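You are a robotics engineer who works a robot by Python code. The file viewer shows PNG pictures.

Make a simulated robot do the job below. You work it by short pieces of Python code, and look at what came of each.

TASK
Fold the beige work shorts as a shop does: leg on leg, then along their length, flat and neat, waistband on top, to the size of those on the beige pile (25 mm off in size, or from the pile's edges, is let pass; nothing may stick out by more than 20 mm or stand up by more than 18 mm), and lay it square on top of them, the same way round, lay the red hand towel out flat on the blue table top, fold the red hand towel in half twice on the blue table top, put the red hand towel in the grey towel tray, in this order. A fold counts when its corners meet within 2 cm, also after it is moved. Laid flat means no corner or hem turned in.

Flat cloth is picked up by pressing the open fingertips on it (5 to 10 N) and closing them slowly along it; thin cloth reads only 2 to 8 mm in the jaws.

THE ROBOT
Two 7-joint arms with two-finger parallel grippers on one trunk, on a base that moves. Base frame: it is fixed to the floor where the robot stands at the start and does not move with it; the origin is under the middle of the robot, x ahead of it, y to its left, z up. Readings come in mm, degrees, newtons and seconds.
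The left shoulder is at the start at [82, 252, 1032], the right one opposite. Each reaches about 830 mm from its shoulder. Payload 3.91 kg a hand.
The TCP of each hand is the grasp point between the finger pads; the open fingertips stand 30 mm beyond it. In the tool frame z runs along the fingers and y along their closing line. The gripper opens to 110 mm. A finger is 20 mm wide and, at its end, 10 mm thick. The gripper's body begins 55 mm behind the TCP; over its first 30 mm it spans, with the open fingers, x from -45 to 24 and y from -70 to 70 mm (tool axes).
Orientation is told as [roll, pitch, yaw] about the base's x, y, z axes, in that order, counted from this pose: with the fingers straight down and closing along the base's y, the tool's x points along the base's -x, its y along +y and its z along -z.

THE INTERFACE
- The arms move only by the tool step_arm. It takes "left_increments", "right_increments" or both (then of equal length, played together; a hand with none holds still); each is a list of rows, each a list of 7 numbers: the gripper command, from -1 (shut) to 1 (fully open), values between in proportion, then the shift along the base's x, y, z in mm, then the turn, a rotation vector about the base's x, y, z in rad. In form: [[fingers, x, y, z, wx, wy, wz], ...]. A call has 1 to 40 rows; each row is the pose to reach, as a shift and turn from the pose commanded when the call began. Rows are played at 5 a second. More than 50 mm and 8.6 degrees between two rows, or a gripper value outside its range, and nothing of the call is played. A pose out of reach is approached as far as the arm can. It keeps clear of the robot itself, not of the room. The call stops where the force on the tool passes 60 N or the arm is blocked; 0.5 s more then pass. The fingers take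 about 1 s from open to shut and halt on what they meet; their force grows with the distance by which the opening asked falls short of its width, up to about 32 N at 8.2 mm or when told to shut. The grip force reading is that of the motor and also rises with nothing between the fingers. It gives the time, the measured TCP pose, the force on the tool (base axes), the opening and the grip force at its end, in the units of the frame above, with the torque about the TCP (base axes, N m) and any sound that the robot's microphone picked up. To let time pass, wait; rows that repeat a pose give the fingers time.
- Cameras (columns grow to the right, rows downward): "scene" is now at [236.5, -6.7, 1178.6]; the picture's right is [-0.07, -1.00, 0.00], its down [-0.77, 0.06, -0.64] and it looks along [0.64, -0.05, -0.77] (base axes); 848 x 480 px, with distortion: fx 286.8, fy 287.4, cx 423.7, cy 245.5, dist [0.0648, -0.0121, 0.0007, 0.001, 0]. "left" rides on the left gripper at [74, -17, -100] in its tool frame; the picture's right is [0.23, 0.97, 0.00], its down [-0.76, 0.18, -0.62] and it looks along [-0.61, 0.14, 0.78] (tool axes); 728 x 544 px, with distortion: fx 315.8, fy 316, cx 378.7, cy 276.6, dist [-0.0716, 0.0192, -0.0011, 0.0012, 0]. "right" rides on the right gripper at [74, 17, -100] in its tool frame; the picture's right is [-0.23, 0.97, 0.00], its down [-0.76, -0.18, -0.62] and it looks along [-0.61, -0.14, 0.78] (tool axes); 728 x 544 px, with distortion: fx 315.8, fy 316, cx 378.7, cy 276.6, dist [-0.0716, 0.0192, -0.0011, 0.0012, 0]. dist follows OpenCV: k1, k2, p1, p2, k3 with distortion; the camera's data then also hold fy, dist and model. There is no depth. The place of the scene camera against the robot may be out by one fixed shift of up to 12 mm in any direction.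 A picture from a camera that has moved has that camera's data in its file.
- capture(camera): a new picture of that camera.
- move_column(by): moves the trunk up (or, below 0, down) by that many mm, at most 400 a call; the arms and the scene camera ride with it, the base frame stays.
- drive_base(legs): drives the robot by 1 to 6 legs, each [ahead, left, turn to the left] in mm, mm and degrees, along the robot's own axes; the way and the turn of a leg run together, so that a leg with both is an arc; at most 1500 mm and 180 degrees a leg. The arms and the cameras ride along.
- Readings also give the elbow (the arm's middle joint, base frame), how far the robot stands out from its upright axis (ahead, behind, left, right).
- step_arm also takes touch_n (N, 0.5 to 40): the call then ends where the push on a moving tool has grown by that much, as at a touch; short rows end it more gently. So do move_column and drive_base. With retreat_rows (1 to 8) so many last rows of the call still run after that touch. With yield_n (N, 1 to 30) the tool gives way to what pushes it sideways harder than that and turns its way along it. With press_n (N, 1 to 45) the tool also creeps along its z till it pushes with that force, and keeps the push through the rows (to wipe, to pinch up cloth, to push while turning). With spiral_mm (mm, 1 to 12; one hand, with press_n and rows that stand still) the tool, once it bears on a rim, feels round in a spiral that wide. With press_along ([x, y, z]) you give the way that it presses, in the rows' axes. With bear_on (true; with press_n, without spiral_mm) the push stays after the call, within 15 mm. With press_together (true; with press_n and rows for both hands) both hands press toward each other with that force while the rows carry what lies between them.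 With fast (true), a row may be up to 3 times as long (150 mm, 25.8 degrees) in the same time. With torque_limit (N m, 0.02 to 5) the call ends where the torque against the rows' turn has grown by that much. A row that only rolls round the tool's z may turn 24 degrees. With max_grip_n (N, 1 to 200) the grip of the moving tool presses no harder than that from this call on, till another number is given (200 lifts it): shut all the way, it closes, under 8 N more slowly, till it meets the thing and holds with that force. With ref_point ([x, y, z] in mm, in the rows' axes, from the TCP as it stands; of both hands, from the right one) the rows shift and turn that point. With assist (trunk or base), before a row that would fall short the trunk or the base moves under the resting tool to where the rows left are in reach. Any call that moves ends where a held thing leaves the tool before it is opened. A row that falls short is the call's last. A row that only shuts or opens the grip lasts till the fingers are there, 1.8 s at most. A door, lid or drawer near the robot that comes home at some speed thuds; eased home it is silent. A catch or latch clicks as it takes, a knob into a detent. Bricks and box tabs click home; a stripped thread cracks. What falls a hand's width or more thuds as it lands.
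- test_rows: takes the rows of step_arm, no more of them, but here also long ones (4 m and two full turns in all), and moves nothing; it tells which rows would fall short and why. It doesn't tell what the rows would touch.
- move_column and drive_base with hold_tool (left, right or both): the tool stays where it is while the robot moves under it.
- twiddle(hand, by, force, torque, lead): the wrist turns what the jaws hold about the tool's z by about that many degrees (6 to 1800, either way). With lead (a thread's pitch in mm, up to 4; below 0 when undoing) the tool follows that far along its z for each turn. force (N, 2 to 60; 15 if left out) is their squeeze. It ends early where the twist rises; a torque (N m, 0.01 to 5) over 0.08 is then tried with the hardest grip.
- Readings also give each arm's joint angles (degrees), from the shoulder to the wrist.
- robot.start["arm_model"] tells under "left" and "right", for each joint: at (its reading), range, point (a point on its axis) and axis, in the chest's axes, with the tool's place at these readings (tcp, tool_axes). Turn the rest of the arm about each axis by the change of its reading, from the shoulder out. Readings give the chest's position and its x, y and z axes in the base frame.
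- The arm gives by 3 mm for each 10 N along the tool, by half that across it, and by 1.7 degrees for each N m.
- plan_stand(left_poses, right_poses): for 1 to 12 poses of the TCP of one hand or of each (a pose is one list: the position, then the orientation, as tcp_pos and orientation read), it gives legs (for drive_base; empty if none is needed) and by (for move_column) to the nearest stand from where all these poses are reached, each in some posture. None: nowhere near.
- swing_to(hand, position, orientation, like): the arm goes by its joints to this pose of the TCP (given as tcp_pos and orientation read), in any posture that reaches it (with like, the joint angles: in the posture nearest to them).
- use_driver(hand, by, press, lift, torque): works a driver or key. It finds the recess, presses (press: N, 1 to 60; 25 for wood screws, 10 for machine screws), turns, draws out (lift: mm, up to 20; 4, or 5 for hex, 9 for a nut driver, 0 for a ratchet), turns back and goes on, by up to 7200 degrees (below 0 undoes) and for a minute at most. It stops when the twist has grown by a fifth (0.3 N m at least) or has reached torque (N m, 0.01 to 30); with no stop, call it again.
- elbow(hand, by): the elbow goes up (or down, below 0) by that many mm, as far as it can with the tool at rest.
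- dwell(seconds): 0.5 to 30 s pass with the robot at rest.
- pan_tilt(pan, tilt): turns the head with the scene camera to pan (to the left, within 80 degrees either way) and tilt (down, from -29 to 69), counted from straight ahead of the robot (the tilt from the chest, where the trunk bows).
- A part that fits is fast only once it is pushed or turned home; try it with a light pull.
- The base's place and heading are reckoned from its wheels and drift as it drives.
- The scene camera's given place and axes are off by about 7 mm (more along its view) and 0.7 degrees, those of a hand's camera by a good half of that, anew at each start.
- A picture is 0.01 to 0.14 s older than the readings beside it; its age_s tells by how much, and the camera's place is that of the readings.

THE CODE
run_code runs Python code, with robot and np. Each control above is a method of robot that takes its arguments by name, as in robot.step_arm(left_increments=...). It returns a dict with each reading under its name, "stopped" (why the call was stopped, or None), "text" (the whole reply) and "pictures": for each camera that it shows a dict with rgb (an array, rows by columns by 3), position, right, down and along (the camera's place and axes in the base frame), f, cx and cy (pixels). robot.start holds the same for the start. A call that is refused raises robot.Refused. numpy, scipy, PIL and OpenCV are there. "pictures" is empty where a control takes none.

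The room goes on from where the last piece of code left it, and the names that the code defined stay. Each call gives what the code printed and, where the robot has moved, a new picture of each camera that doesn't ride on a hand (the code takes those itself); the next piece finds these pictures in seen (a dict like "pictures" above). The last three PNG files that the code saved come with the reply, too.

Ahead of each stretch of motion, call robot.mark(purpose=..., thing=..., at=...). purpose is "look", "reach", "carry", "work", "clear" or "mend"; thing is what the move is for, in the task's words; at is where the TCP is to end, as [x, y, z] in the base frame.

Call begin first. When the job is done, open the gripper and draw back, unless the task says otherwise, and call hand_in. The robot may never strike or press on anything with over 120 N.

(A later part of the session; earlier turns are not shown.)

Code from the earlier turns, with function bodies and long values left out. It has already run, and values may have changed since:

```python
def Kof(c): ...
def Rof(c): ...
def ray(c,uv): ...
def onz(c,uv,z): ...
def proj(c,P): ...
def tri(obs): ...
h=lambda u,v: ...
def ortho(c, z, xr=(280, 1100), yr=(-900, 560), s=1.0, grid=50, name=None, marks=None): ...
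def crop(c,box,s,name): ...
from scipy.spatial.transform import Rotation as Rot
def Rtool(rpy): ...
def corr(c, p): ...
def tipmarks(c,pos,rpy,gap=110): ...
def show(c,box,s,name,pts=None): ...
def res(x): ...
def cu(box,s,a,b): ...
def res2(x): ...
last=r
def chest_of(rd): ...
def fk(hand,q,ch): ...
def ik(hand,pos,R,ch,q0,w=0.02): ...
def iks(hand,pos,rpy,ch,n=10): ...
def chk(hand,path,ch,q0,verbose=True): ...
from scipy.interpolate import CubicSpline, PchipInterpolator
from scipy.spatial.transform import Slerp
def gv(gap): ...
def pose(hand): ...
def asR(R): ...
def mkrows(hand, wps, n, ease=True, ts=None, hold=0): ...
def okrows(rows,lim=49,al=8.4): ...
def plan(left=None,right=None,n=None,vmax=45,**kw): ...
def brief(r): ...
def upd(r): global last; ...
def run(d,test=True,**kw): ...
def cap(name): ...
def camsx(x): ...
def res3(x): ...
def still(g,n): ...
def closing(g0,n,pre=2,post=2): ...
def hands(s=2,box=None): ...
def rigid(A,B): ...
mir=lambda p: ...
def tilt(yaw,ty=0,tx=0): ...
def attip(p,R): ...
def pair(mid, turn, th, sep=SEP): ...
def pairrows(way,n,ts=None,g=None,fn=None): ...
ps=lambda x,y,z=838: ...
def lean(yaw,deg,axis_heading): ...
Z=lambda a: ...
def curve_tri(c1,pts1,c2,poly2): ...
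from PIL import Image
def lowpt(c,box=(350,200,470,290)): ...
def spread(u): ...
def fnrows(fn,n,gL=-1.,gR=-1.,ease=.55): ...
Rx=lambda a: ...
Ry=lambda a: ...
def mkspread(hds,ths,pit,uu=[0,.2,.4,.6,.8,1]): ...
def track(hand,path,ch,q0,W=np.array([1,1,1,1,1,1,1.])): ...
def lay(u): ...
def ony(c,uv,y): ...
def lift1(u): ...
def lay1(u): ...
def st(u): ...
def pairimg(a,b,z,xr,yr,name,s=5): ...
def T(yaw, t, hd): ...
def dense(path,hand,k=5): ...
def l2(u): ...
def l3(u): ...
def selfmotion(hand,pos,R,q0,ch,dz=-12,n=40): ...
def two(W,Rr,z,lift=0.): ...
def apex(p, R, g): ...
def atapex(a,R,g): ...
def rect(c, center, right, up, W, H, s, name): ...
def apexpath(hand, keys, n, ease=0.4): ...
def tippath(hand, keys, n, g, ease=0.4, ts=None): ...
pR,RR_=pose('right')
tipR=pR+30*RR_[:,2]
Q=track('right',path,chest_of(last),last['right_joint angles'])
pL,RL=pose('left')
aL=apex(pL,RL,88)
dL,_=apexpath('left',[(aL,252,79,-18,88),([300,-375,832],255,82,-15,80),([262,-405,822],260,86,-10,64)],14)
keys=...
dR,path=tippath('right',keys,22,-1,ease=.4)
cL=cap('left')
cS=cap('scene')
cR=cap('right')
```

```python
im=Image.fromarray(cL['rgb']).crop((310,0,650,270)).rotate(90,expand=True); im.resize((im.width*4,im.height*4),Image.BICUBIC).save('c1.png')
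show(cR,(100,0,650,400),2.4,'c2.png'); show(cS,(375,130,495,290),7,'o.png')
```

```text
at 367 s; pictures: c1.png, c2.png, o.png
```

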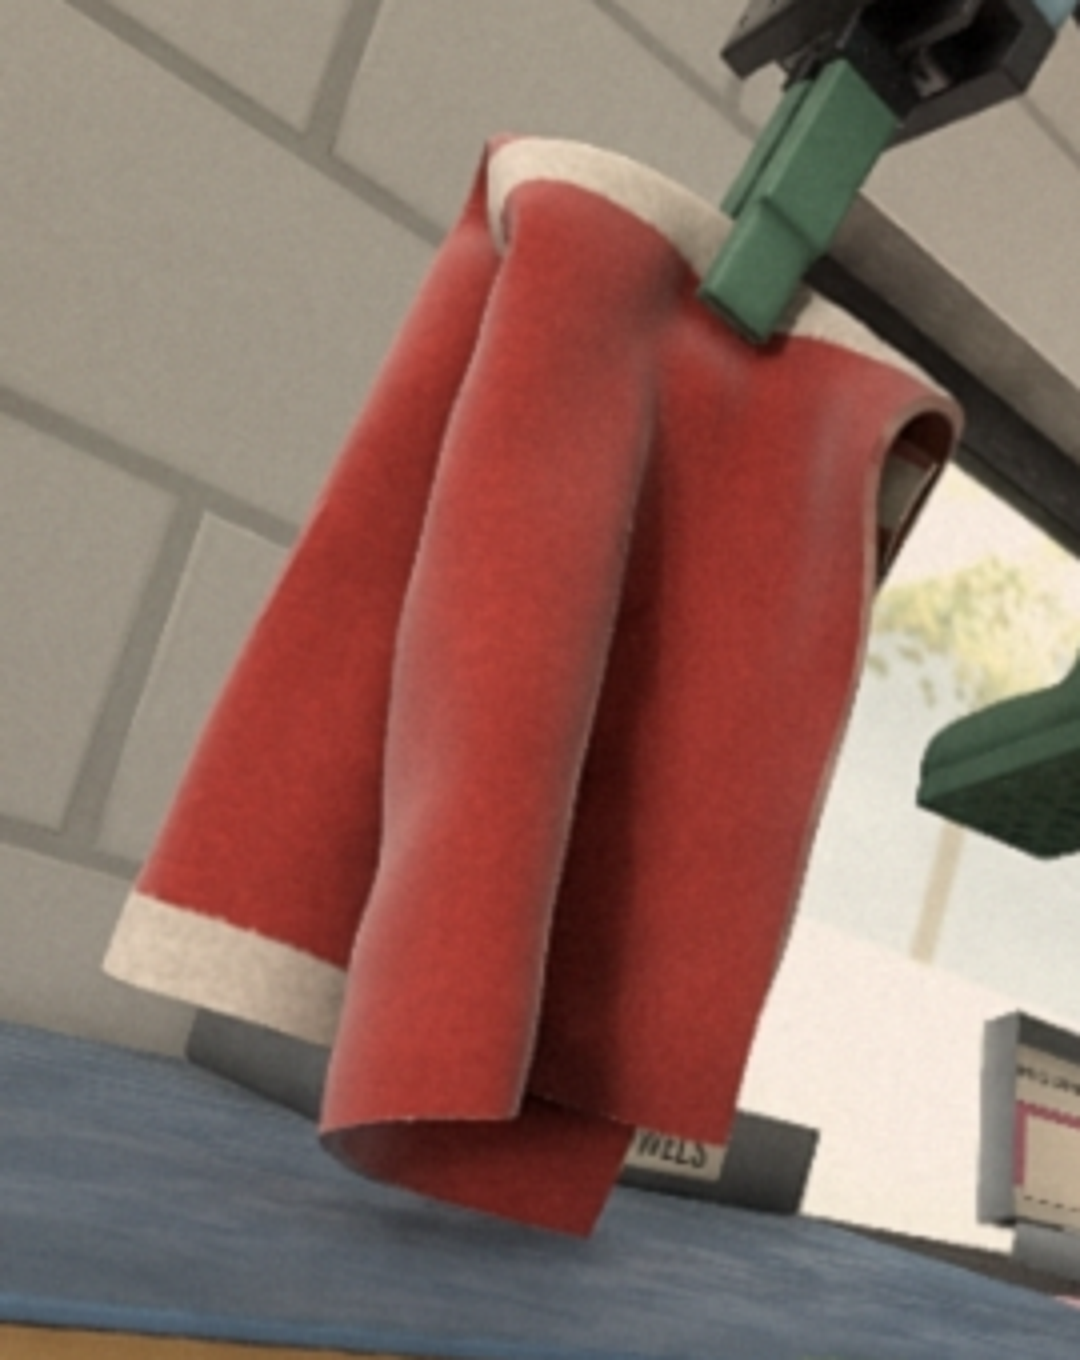

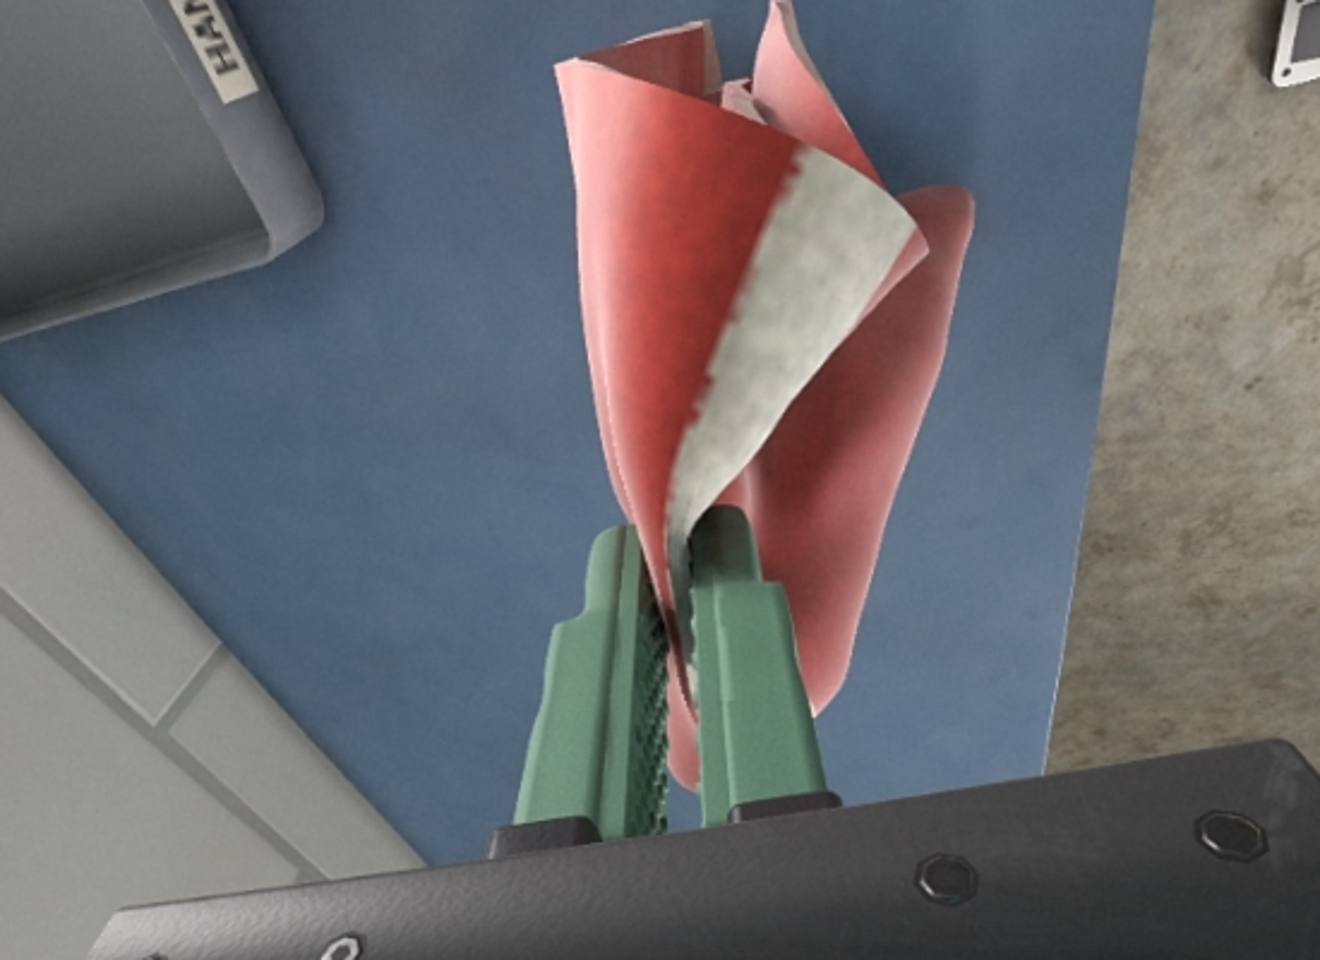

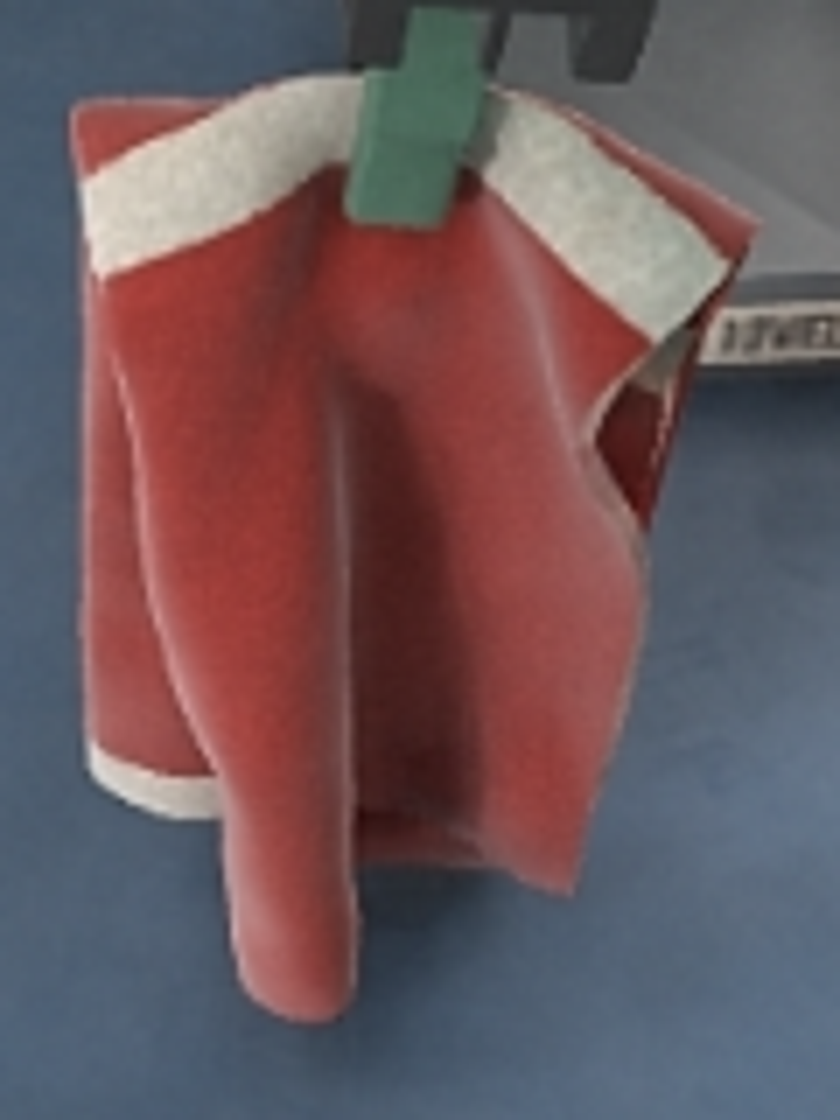

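```python
def Lpx(a,b): # from the rotated crop back to the left picture
    x=(a+.5)/4-.5; y=(b+.5)/4-.5
    return (310+339-y, x)
Spx=lambda a,b: cu((375,130),7,a,b)
Rpx=lambda a,b: cu((100,0),2.4,a,b)
print('L1',tri([(cL,Lpx(730,1145)),(cS,Spx(575,893))]))
print('white crease corner',tri([(cL,Lpx(105,968)),(cS,Spx(92,778))]))
print('flute',tri([(cL,Lpx(430,1115)),(cS,Spx(310,1020))]))
for nm,uv in (('a',(780,3)),('b',(708,22)),('c',(748,82)),('d',(718,90))):
    print(nm,'L1',tri([(cL,Lpx(730,1145)),(cR,Rpx(*uv))]),'L2',tri([(cL,Lpx(595,1235)),(cR,Rpx(*uv))]))
print(cL['position'],cR['position'],pose('right')[0]+30*pose('right')[1][:,2])
show(cR,(310,0,470,90),8,'c2.png')
```

```text
L1 (array([ 457.1, -500.6,  836.8]), [0.7, 0.7])
white crease corner (array([ 506.6, -361.9,  843.9]), [0.9, 0.9])
flute (array([ 428.8, -416.6,  829.3]), [4.9, 4.9])
a L1 (array([ 477.1, -512.2,  836.2]), [1.4, 1.4]) L2 (array([ 487.6, -498.1,  800.8]), [11.5, 11.5])
b L1 (array([ 499.2, -518.7,  836.7]), [7.7, 7.7]) L2 (array([ 513.5, -504.7,  798.4]), [5.4, 5.4])
c L1 (array([ 485.4, -503.2,  838.7]), [13.7, 13.7]) L2 (array([ 497.9, -488.3,  802.1]), [2.0, 2.0])
d L1 (array([ 494.9, -506. ,  839.3]), [16.6, 16.6]) L2 (array([ 509.2, -491. ,  801.4]), [4.9, 4.9])
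[ 149.3 -309.2  845.8] [ 439.  -536.5 1173.5] [ 485.1 -449.8 1063.6]
at 367 s; pictures: c2.png
```

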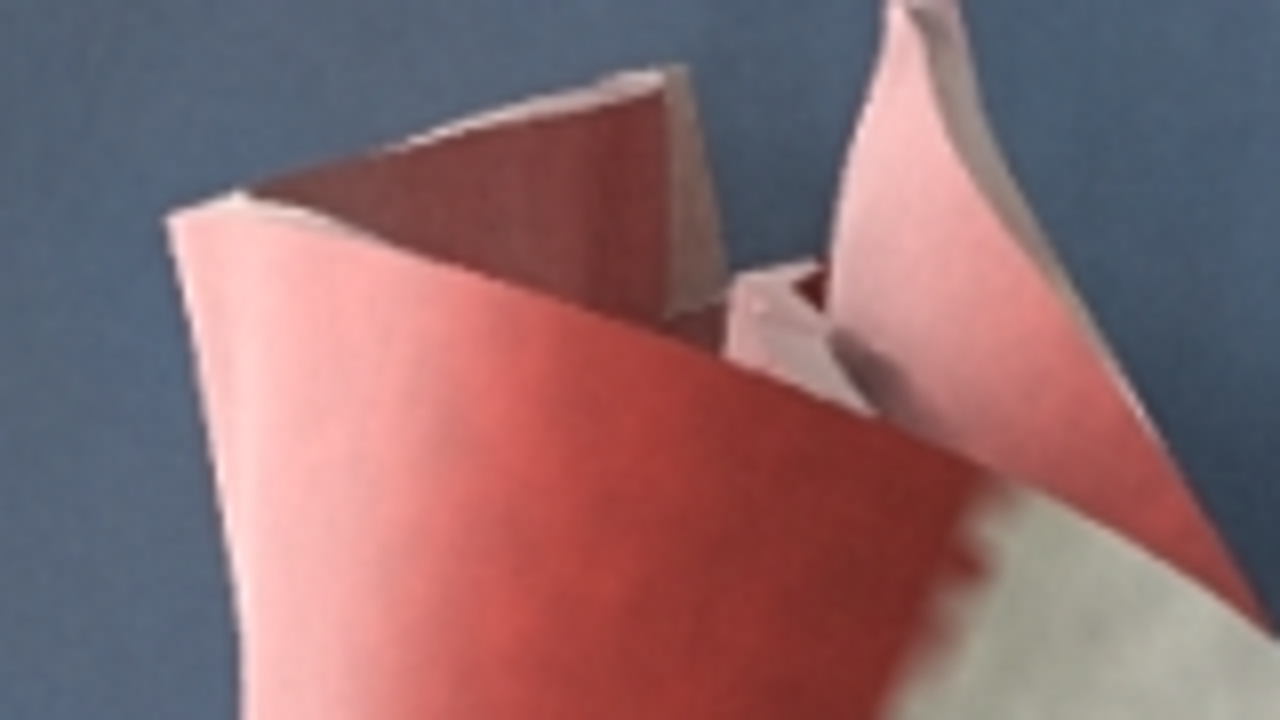

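```python
def Rside(hd,roll,t=90):
    # fingers toward heading hd, tilt t; roll 0: camera on the fingers' left; +90: camera up; -90: camera down
    R=T(270+hd,t,hd); s=1
    Rr=R@Rot.from_rotvec([0,0,np.radians(roll)]).as_matrix()
    return Rr
print(Rside(0,0).round(1),Rside(0,90).round(1))
ch=chest_of(last)
print('right'); chk('right',[(attip([450,-450,1078],T(180,15,117)),T(180,15,117)),(attip([450,-560,1000],T(180,45,90)),T(180,45,90)),(attip([450,-600,900],T(180,62,90)),T(180,62,90))],ch,last['right_joint angles'])
print('left')
P=[([270,-425,870],Rside(0,-90)),([402,-425,870],Rside(0,-90)),([402,-425,880],Rside(0,-40)),([402,-425,900],Rside(0,0)),([420,-440,1050],Rside(-20,50,85)),([400,-420,1200],Rside(-55,85,85)),([340,-400,1300],Rside(-85,90,85)),([330,-400,1250],Rside(-90,90,85)),([520,-400,1150],Rside(-90,70,80)),([600,-400,1050],Rside(-90,90,75)),([480,-400,980],Rside(-90,135,70)),([385,-400,845],Rside(-90,180,62))]
Q=track('left',dense(P,'left',6),ch,last['left_joint angles'])
for (p,R),q in zip(P,Q[5::6]): print(p,R[:,0].round(1),q.round(),round(np.linalg.norm(fk('left',q,ch)[0]-p)),fk('left',q,ch)[2][3].round())
```

```text
[[ 0.  0.  1.]
 [ 1. -0. -0.]
 [ 0.  1. -0.]] [[ 0. -0.  1.]
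 [ 0. -1. -0.]
 [ 1.  0. -0.]]
right
   [ 453.5 -456.9 1107. ] [ 125.9   21.8  -83.6   83.9  111.6  -92.6 -116. ] err 0 0.0 marg 22 j6 elb [ 311.  -753.3 1224.4]
   [ 450.  -581.2 1021.2] [  86.7   48.9  -51.8  100.7  107.1  -77.2 -136.1] err 0 0.0 marg 36 j7 elb [ 212.7 -890.7 1064.2]
   [ 450.  -626.5  914.1] [  55.3   39.9  -22.9   89.4  105.4  -82.8 -159.5] err 0 0.0 marg 13 j7 elb [ 153.4 -858.7  946.7]
left
[270, -425, 870] [-0.  0. -1.] [ 22.   8. -74. 112. -87. -75.  76.] 0 [   1. -130.  825.]
[402, -425, 870] [-0.  0. -1.] [ 35.   5. -63. 102. -73. -66.  76.] 0 [  81. -148.  832.]
[402, -425, 880] [-0.   0.8 -0.6] [ 40.   7. -67. 104. -69. -72.  26.] 0 [ 107. -138.  839.]
[402, -425, 900] [0. 1. 0.] [ 45.   8. -71. 107. -64. -78. -15.] 0 [ 134. -131.  849.]
[420, -440, 1050] [0.3 0.6 0.8] [ 72.  15. -72. 127. -23. -82. -77.] 0 [261. -92. 945.]
[400, -420, 1200] [ 0.1 -0.   1. ] [ 108.   39.  -71.  133.   29.  -45. -111.] 0 [ 290.   33. 1138.]
[340, -400, 1300] [ 0.  -0.1  1. ] [ 100.   34.  -40.  124.   95.  -47. -172.] 1 [ 298.   15. 1109.]
[330, -400, 1250] [ 0.  -0.1  1. ] [  90.   32.  -37.  130.   90.  -49. -172.] 8 [ 288.    7. 1058.]
[520, -400, 1150] [ 0.3 -0.2  0.9] [  88.   26.  -44.  101.   90.  -52. -172.] 26 [ 296.  -24. 1039.]
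[600, -400, 1050] [ 0.  -0.3  1. ] [ 129.   11. -141.   54.   41.   60. -112.] 0 [ 336. -107. 1217.]
[480, -400, 980] [-0.7 -0.2  0.7] [ 127.   28. -129.   92.   28.   32. -165.] 0 [ 314.  -17. 1206.]
[385, -400, 845] [-1. -0. -0.] [  99.   37. -111.  103.  -35.   14. -172.] 0 [ 284.   24. 1074.]
at 367 s; pictures: none, as the robot has not moved
```

```python
def showtrack(hand,P,ch,q0,k=6):
    Ps=[np.array(p,float) for p,_ in P]; s=Slerp(range(len(P)),Rot.from_matrix([R for _,R in P])); uu=np.arange(0,k*(len(P)-1)+1)/k
    path=[(np.array([np.interp(x,range(len(P)),np.array(Ps)[:,i]) for i in range(3)]),s(x).as_matrix()) for x in uu]
    q=ik(hand,Ps[0],P[0][1],ch,np.array(q0,float))[0]
    Q=track(hand,path,ch,q)
    for (p,R),q in zip(P,Q[::k]): print(p,R[:,0].round(1),q.round(),round(np.linalg.norm(fk(hand,q,ch)[0]-p)),fk(hand,q,ch)[2][3].round())
for nm,r0,q0,dz in (('V1',90,[60,40,-55,90,105,-55,114],0),('V2',-90,[60,40,-55,90,-75,55,114],90)):
    print(nm); c2=(ch[0]+[0,0,dz],ch[1])
    P=[([505,-300,860+dz],Rside(-90,r0,80)),([505,-402,860+dz],Rside(-90,r0,80)),([520,-402,900+dz],Rside(-90,r0+90,80)),([480,-420,1100],Rside(-90,r0+170,80)),([340,-440,1300],Rside(-90,r0+180,85)),([330,-440,1250],Rside(-90,r0+180,85)),([520,-440,1150],Rside(-90,r0+160,80)),([600,-440,1050],Rside(-90,r0+180,75)),([480,-440,980],Rside(-90,r0+225,70)),([385,-440,845],Rside(-90,r0+270,62))]
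    showtrack('left',P,c2,q0)
```

```text
V1
[505, -300, 860] [ 0.  -0.2  1. ] [ 58.  22. -28.  68. 111. -74.  95.] 0 [205. -40. 910.]
[505, -402, 860] [ 0.  -0.2  1. ] [ 60.  12. -33.  67. 105. -66.  98.] 0 [221. -96. 905.]
[520, -402, 900] [-1. -0. -0.] [ 62.  10. -28.  69. 100. -69.  14.] 0 [ 232. -106.  913.]
[480, -420, 1100] [-0.2  0.2 -1. ] [ 72.  12. -27.  95.  93. -70. -31.] 0 [269. -94. 955.]
[340, -440, 1300] [-0.   0.1 -1. ] [ 89.   9. -25. 118.  86. -68.   2.] 0 [ 321. -111. 1042.]
[330, -440, 1250] [-0.   0.1 -1. ] [ 81.  12. -27. 124.  83. -66.  -0.] 0 [300. -99. 999.]
[520, -440, 1150] [-0.3  0.2 -0.9] [ 82.   8. -27.  82.  94. -71. -21.] 0 [ 305. -121. 1005.]
[600, -440, 1050] [-0.   0.3 -1. ] [ 87.   2. -28.  51.  95. -74. -66.] 0 [ 317. -154. 1028.]
[480, -440, 980] [ 0.7  0.2 -0.7] [ 66.  13. -34.  89.  87. -68. -94.] 0 [247. -96. 929.]
[385, -440, 845] [ 1.  0. -0.] [  51.   20.  -44.  101.   76.  -59. -139.] 0 [171. -57. 880.]
V2
[505, -300, 950] [ 0.   0.2 -1. ] [ 72.  34. -62.  68. -37.  59.  82.] 0 [ 235.   14. 1061.]
[505, -402, 950] [ 0.   0.2 -1. ] [ 74.  24. -66.  67. -41.  50.  86.] 0 [ 258.  -42. 1052.]
[520, -402, 990] [ 1. -0.  0.] [ 71.  21. -52.  69. -56.  56.   7.] 0 [ 256.  -56. 1042.]
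[480, -420, 1100] [ 0.2 -0.2  1. ] [ 71.  23. -45.  91. -71.  53. -46.] 0 [ 255.  -40. 1049.]
[340, -440, 1300] [ 0.  -0.1  1. ] [ 86.  28. -43. 124. -89.  45.  -5.] 0 [ 290.  -16. 1123.]
[330, -440, 1250] [ 0.  -0.1  1. ] [ 79.  30. -46. 128. -92.  42.  -9.] 0 [ 268.   -5. 1091.]
[520, -440, 1150] [ 0.3 -0.2  0.9] [ 80.  18. -44.  81. -71.  57. -34.] 0 [ 290.  -72. 1083.]
[600, -440, 1050] [ 0.  -0.3  1. ] [ 85.   5. -42.  42. -69.  67. -80.] 0 [ 312. -146. 1105.]
[480, -440, 980] [-0.7 -0.2  0.7] [  65.   18.  -47.   81.  -82.   56. -108.] 0 [ 238.  -72. 1017.]
[385, -440, 845] [-1. -0. -0.] [  51.   21.  -54.   87.  -94.   47. -154.] 0 [171. -53. 972.]
at 367 s; pictures: none, as the robot has not moved
```

```python
Rg=Rside(-90,-90,90); pg=np.array([508,-270,925.])
qg=ik('left',pg,Rg,ch,np.array([72,34,-62,68,-37,59,82.]))[0]; print(qg.round())
q0=np.array(last['left_joint angles'])
for s in np.linspace(0,1,11):
    p,R,pts=fk('left',q0+(qg-q0)*s,ch)
    camp=p+R@np.array([94,-17,-100]); corners=[p+R@np.array([x,y,-55]) for x in(-45,24) for y in(-70,70)]
    print(round(s,1),'tip',(p+30*R[:,2]).round(),'cam',camp.round(),'lowbody',min(corners,key=lambda c:c[2]).round(),'wrist',pts[5].round())
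def rpy_of(R):
    return list(map(float,Rot.from_matrix(R@Rtool([0,0,0]).T).as_euler('xyz',degrees=True)))
print(rpy_of(Rg), np.abs(Rtool(rpy_of(Rg))-Rg).max())
pR,RR_=pose('right')
print(robot.test_rows(**plan(right=[(pR+[0,0,65],RR_,-1)],n=6))['text'])
```

```text
[ 75.  40. -64.  72. -22.  62.  78.]
0.0 tip [ 264. -405.  855.] cam [ 151. -290.  846.] lowbody [ 179. -366.  791.] wrist [  48. -367.  870.]
0.1 tip [ 290. -439.  828.] cam [ 203. -304.  811.] lowbody [ 214. -389.  762.] wrist [  86. -357.  842.]
0.2 tip [ 314. -461.  800.] cam [ 252. -314.  778.] lowbody [ 244. -402.  734.] wrist [ 130. -342.  819.]
0.3 tip [ 339. -470.  774.] cam [ 297. -317.  747.] lowbody [ 271. -405.  712.] wrist [ 179. -322.  803.]
0.4 tip [ 365. -468.  756.] cam [ 339. -312.  723.] lowbody [ 297. -398.  699.] wrist [ 230. -299.  795.]
0.5 tip [ 393. -456.  748.] cam [ 376. -300.  708.] lowbody [ 323. -383.  698.] wrist [ 283. -271.  796.]
0.6 tip [ 421. -435.  755.] cam [ 409. -282.  705.] lowbody [ 348. -360.  712.] wrist [ 336. -239.  805.]
0.7 tip [ 448. -409.  777.] cam [ 437. -260.  716.] lowbody [ 374. -332.  740.] wrist [ 386. -203.  824.]
0.8 tip [ 473. -378.  813.] cam [ 460. -234.  742.] lowbody [ 399. -299.  783.] wrist [ 433. -165.  850.]
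0.9 tip [ 494. -342.  864.] cam [ 478. -204.  781.] lowbody [ 421. -260.  838.] wrist [ 474. -124.  884.]
1.0 tip [ 508. -300.  925.] cam [ 491. -170.  831.] lowbody [ 578. -215.  901.] wrist [508. -80. 925.]
solution.py:74: UserWarning: Gimbal lock detected. Setting third angle to zero since it is not possible to uniquely determine all angles.
[-90.0, -89.99999999999997, 0.0] 8.441096459210871e-16
every row is in reach
at 369 s; pictures: scene
```

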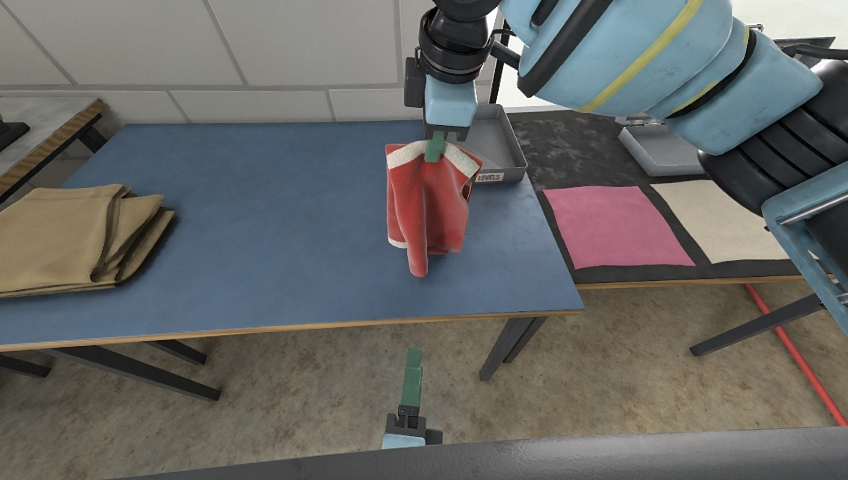

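```python
def sidepath(hand,keys,n,g,ease=.4,ts=None):
    # keys: (tcp, heading, roll, tilt)
    K=np.array([list(k[0])+list(k[1:]) for k in keys],float)
    if ts is None:
        dd=[max(np.linalg.norm(K[i+1,:3]-K[i,:3]),3.0*np.linalg.norm(K[i+1,3:]-K[i,3:]),1) for i in range(len(K)-1)]; t=np.r_[0,np.cumsum(dd)]
    else: t=np.array(ts,float)
    t=t/t[-1]; f=PchipInterpolator(t,K)
    uu=np.arange(1,n+1)/n; uu=(1-ease)*uu+ease*(3*uu**2-2*uu**3); p0,Rs0=pose(hand); rows=[]; path=[]
    for x in np.clip(uu,0,1):
        k=f(x); R=Rside(k[3],k[4],k[5]); p=k[:3]; path.append((p,R))
        rows.append([float(g(x) if callable(g) else g)]+list(map(float,p-p0))+list(map(float,Rot.from_matrix(R@Rs0.T).as_rotvec())))
    return {hand+'_increments':rows},path
cL=cap('left'); cS=cap('scene'); cR=cap('right')
im=Image.fromarray(cL['rgb']).crop((310,0,650,270)).rotate(90,expand=True); im.resize((im.width*4,im.height*4),Image.BICUBIC).save('c1.png')
show(cR,(100,0,650,400),2.4,'c2.png')
pL,RL=pose('left')
keys=[(pL,-10,0,86),([300,-335,950],-25,-90,88),([400,-262,965],-58,-180,90),([500,-272,925],-90,-270,90)]
dL,path=sidepath('left',keys,40,gv(44),ease=.25); print(okrows(dL['left_increments']),robot.test_rows(**dL)['text'])
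Q=track('left',path,ch,last['left_joint angles'])
for (p,R),q in list(zip(path,Q))[3::4]: print(p.round(),q.round(),fk('left',q,ch)[2][3].round(),'cam',(p+R@np.array([94,-17,-100])).round())
```

```text
True every row is in reach
[ 248. -384.  889.] [ 22.  23. -76. 129. -76. -69.   4.] [  5. -46. 840.] cam [ 165. -284.  842.]
[ 267. -365.  921.] [ 23.  27. -70. 137. -68. -63.  24.] [ 11. -23. 849.] cam [ 181. -289.  844.]
[ 290. -344.  945.] [ 23.  32. -62. 143. -56. -54.  48.] [ 17.   7. 862.] cam [ 195. -302.  853.]
[ 317. -319.  955.] [ 22.  39. -49. 144. -40. -41.  75.] [ 19.  43. 884.] cam [ 206. -307.  873.]
[ 350. -288.  961.] [ 23.  48. -36. 140. -18. -22. 100.] [ 31.  87. 922.] cam [ 221. -283.  911.]
[ 385. -265.  965.] [ 36.  58. -40. 130.   6.  -3. 120.] [ 74. 124. 975.] cam [ 248. -243.  960.]
[ 417. -262.  963.] [ 65.  63. -67. 118.  17.  14. 148.] [ 136.  135. 1033.] cam [ 296. -211. 1005.]
[ 448. -263.  954.] [  96.   59. -102.  104.   29.   32.  172.] [ 201.  118. 1090.] cam [ 365. -184. 1031.]
[ 476. -266.  940.] [ 123.   39. -147.   95.   64.   58.  172.] [ 283.   44. 1173.] cam [ 443. -170. 1034.]
[ 500. -272.  925.] [ 122.   37. -147.   99.   77.   53.  172.] [ 291.   33. 1167.] cam [ 517. -172. 1019.]
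at 369 s; pictures: scene, c1.png, c2.png
```

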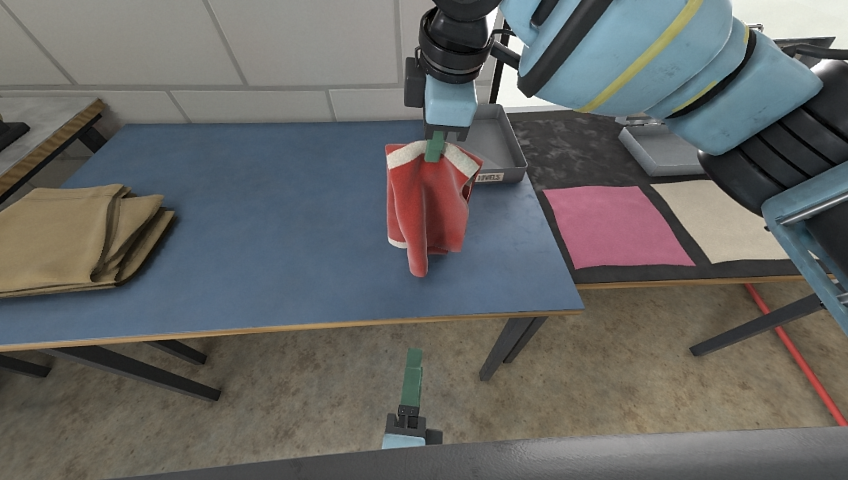

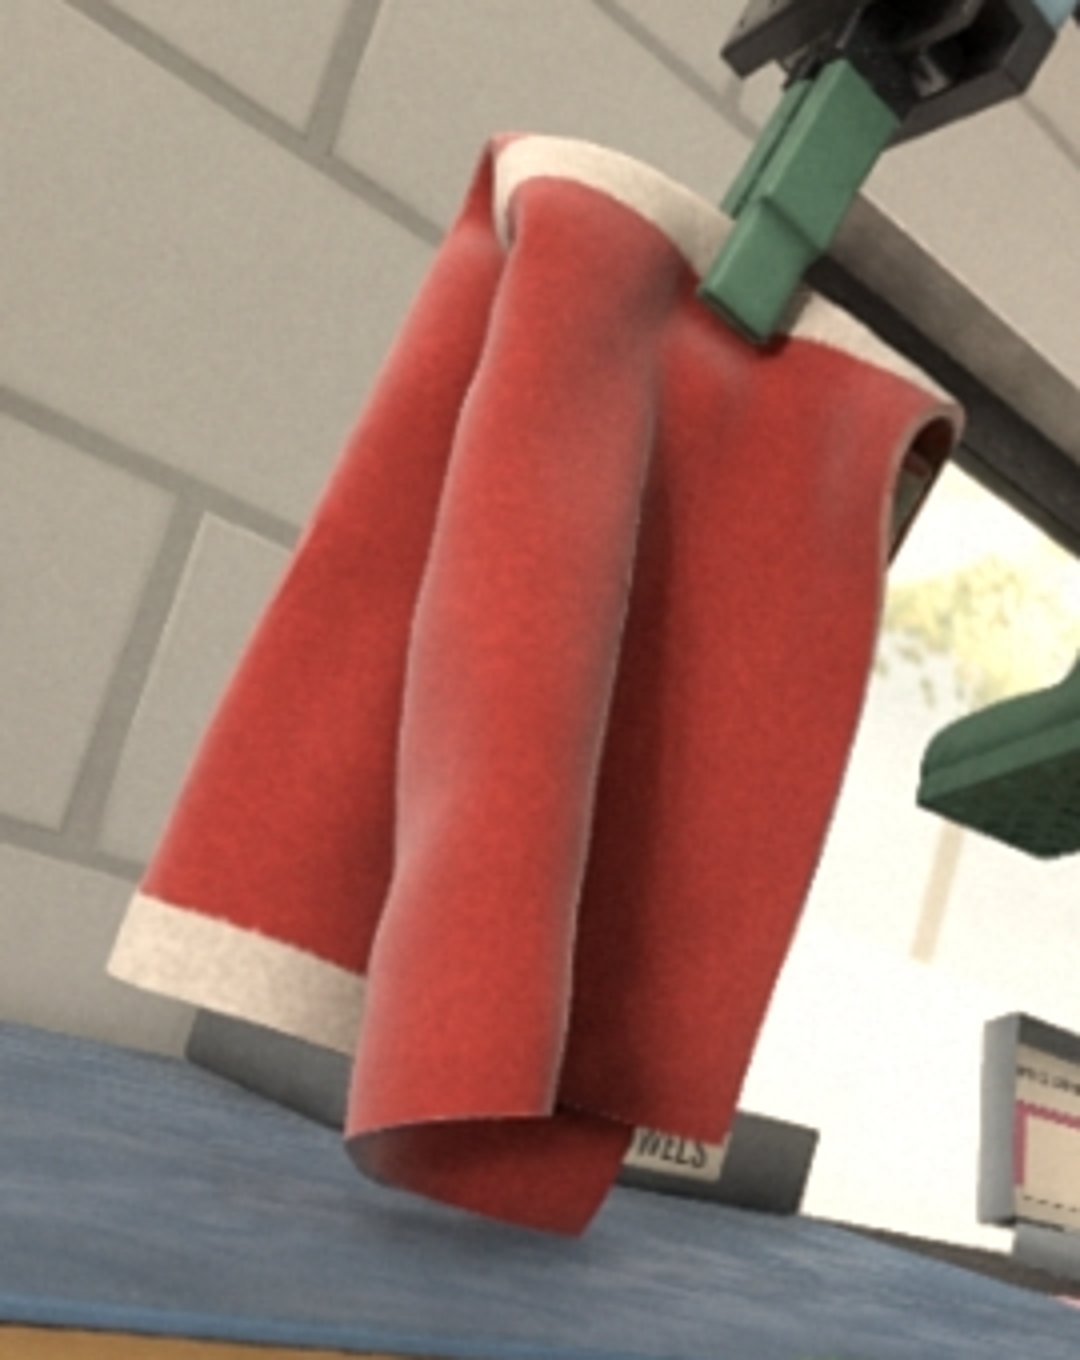

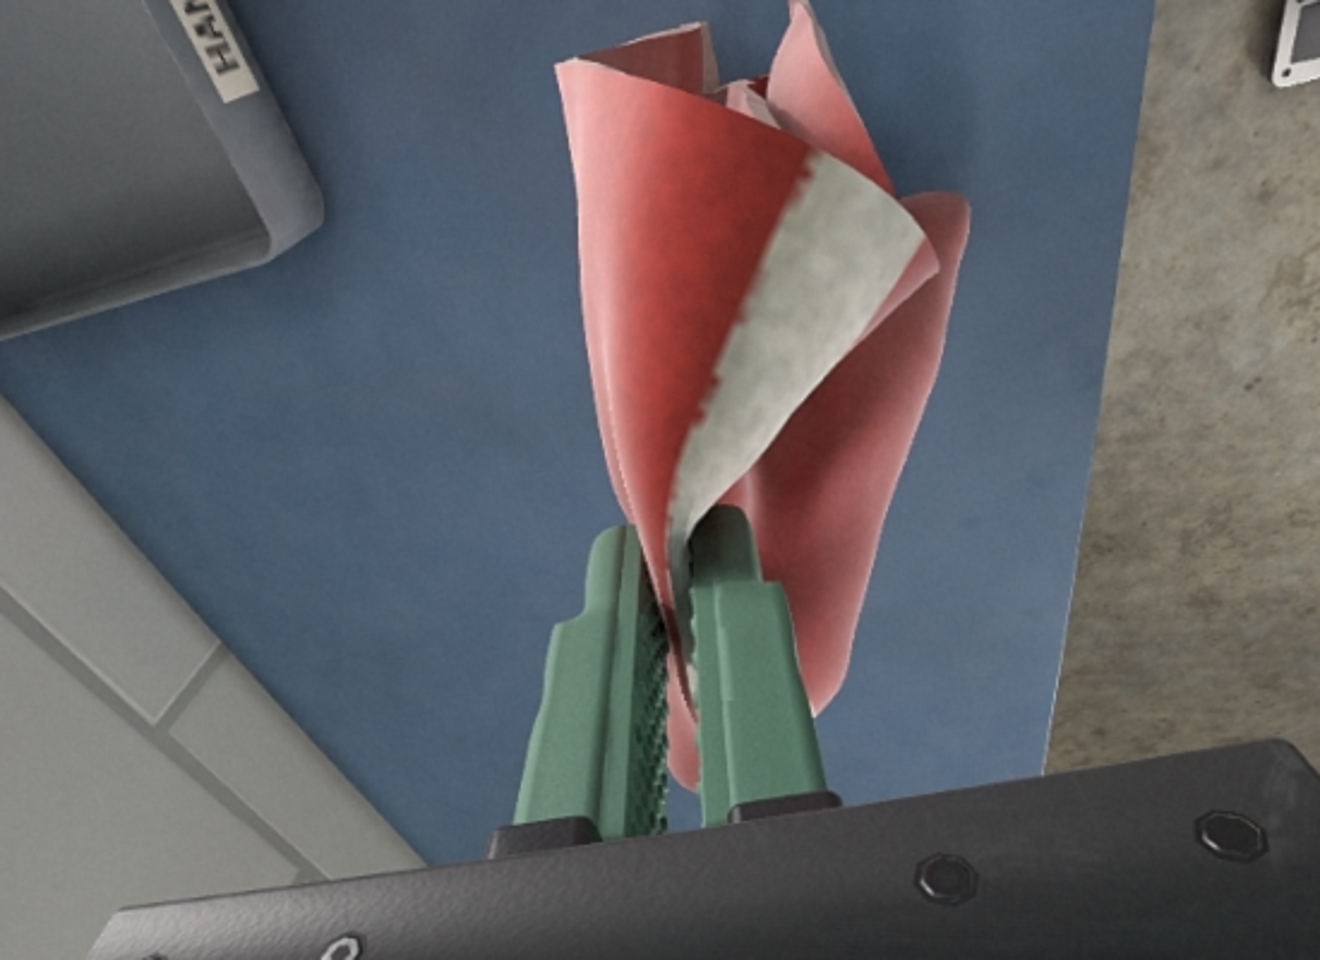

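```python
keys=[(pL,-10,0,86),([315,-330,950],-27,-25,88),([410,-262,975],-60,-62,90),([503,-272,930],-90,-90,90)]
dL,path=sidepath('left',keys,22,lambda x:gv(63-19*x),ease=.35)
Q=track('left',path,ch,last['left_joint angles'])
for (p,R),q in list(zip(path,Q))[1::4]: print(p.round(),q.round(),fk('left',q,ch)[2][3].round(),'cam',(p+R@np.array([94,-17,-100])).round())
pR,RR_=pose('right')
dR={'right_increments':mkrows('right',[(pR+[0,0,70],RR_,-1)],12,hold=10)}
robot.mark(purpose='mend',thing='red hand towel: take the white hem to redo fold 2',at=[505.,-402.,927.])
print(okrows(dL['left_increments']))
run({**dL,**dR})
cL=cap('left'); cS=cap('scene'); cR=cap('right')
show(cL,(0,0,728,400),2,'c1.png'); show(cR,(100,0,650,400),2.4,'c2.png')
```

```text
[ 249. -386.  881.] [ 24.  23. -77. 128. -76. -70. -14.] [ 12. -46. 840.] cam [ 170. -274.  863.]
[ 290. -350.  932.] [ 30.  33. -70. 140. -59. -62.  -7.] [ 50.  10. 867.] cam [ 225. -234.  894.]
[ 341. -306.  961.] [ 37.  50. -57. 142. -39. -40.  17.] [ 79.  91. 935.] cam [ 297. -193.  896.]
[ 397. -264.  974.] [ 44.  61. -45. 127. -21.   1.  43.] [ 94. 131. 993.] cam [ 371. -161.  886.]
[ 455. -263.  962.] [ 66.  55. -61. 103. -17.  32.  64.] [ 165.  109. 1010.] cam [ 434. -165.  866.]
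[ 503. -272.  930.] [ 77.  42. -69.  74. -18.  60.  76.] [ 233.   48. 1005.] cam [ 486. -172.  836.]
True
t 374.2 stopped None
  left [503.4, -272.2, 929.6] [151.1, -89.8, 118.9] F [-0.9, -0.1, 0.0] gap 45.2 gf 0.0 q [78, 42, -70, 74, -16, 59, 75]
  right [478.2, -453.6, 1162.8] [-13.6, -6.6, 88.8] F [0.0, 0.0, -1.2] gap 7.4 gf 28.5 q [124, 18, -70, 88, 88, -102, -20]
  > left joints allow a turn about the tool's z of: [270.0, -130.0]
  > right joints allow a turn about the tool's z of: [190.0, -150.0]
at 375 s; pictures: scene, c1.png, c2.png
```

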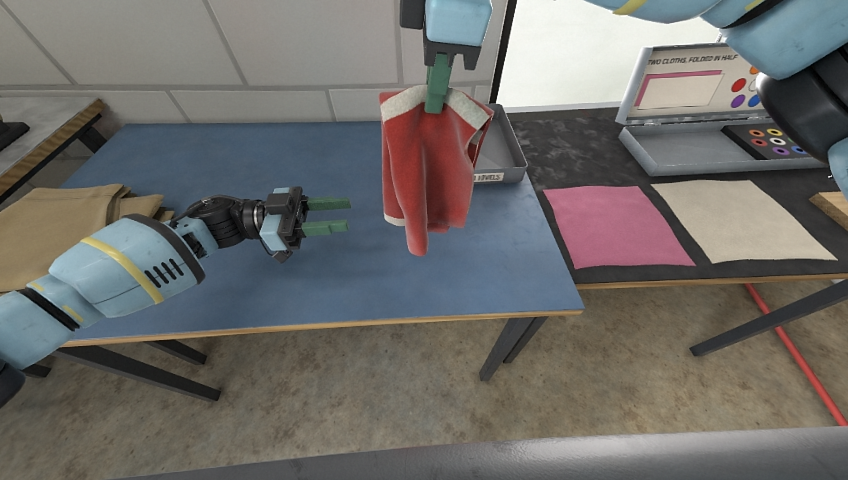

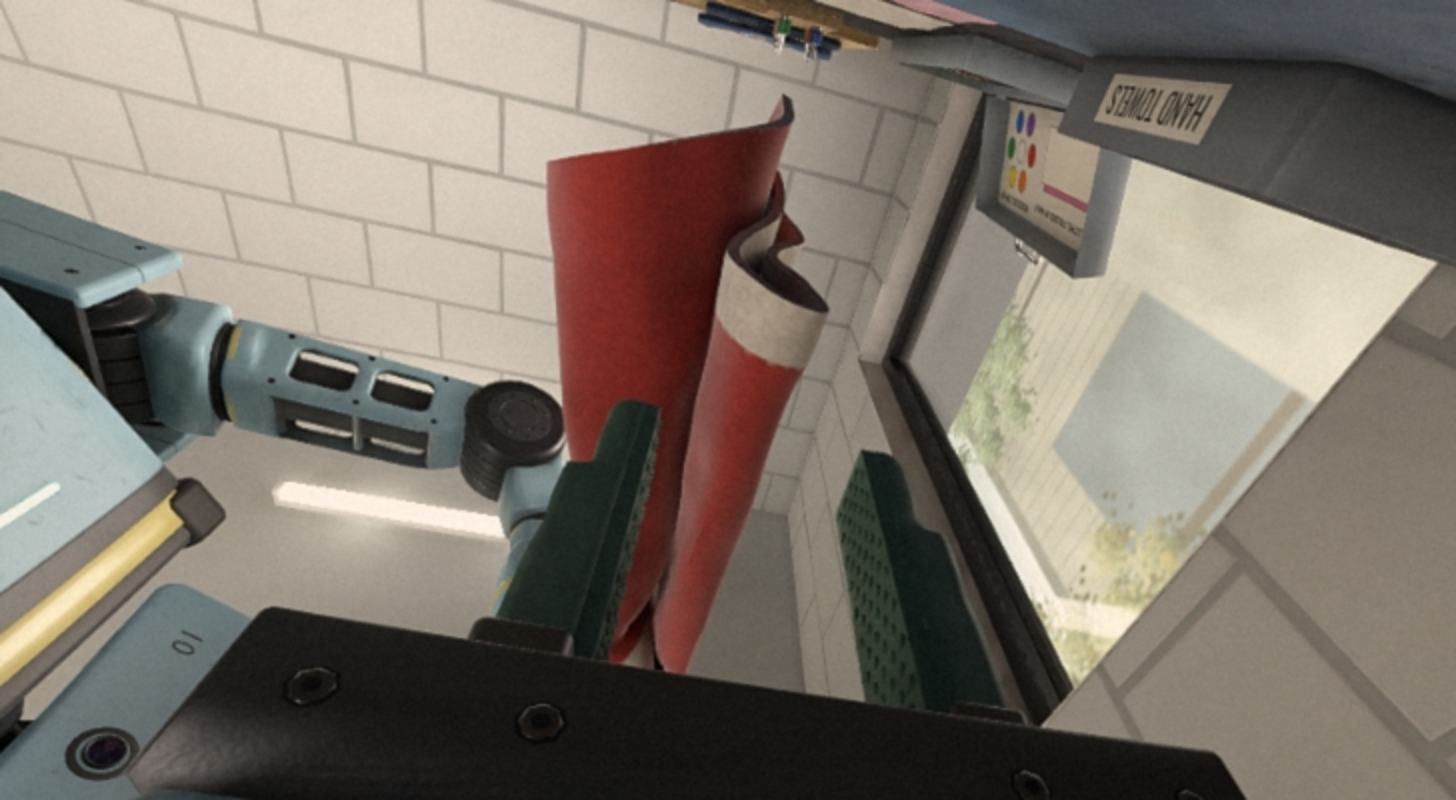

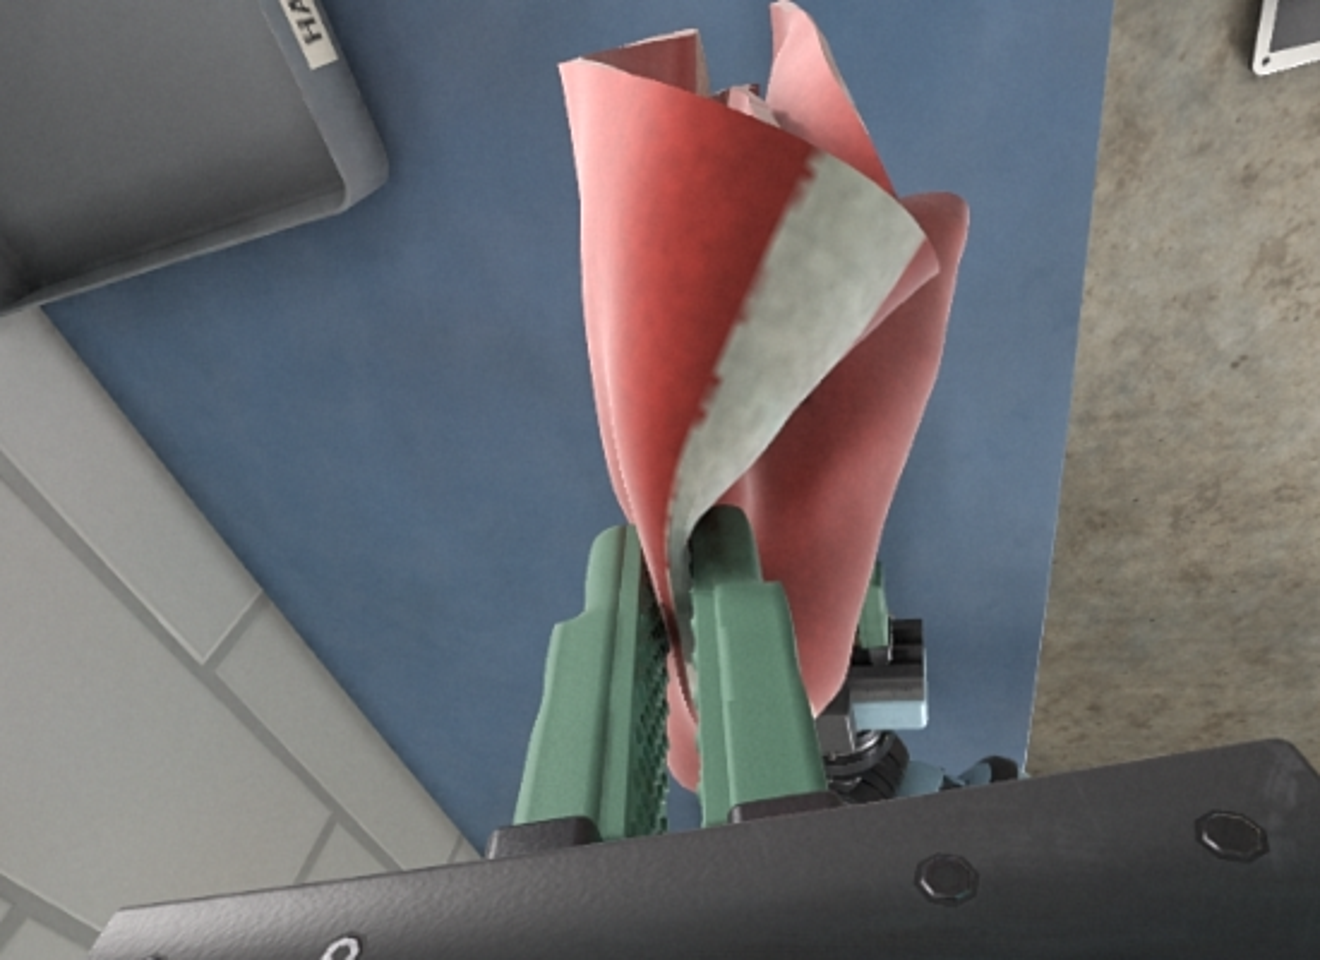

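```python
cL=cap('left'); cS=cap('scene')
bH=(340,30,440,200); show(cL,bH,7,'c1.png'); show(cS,(370,180,480,265),10,'c2.png')
ortho(cL,911,(420,580),(-540,-320),5,10,'o.png'); print(cL['position'])
```

```text
[ 485.7 -173.4  856.3]
at 375 s; pictures: c1.png, c2.png, o.png
```

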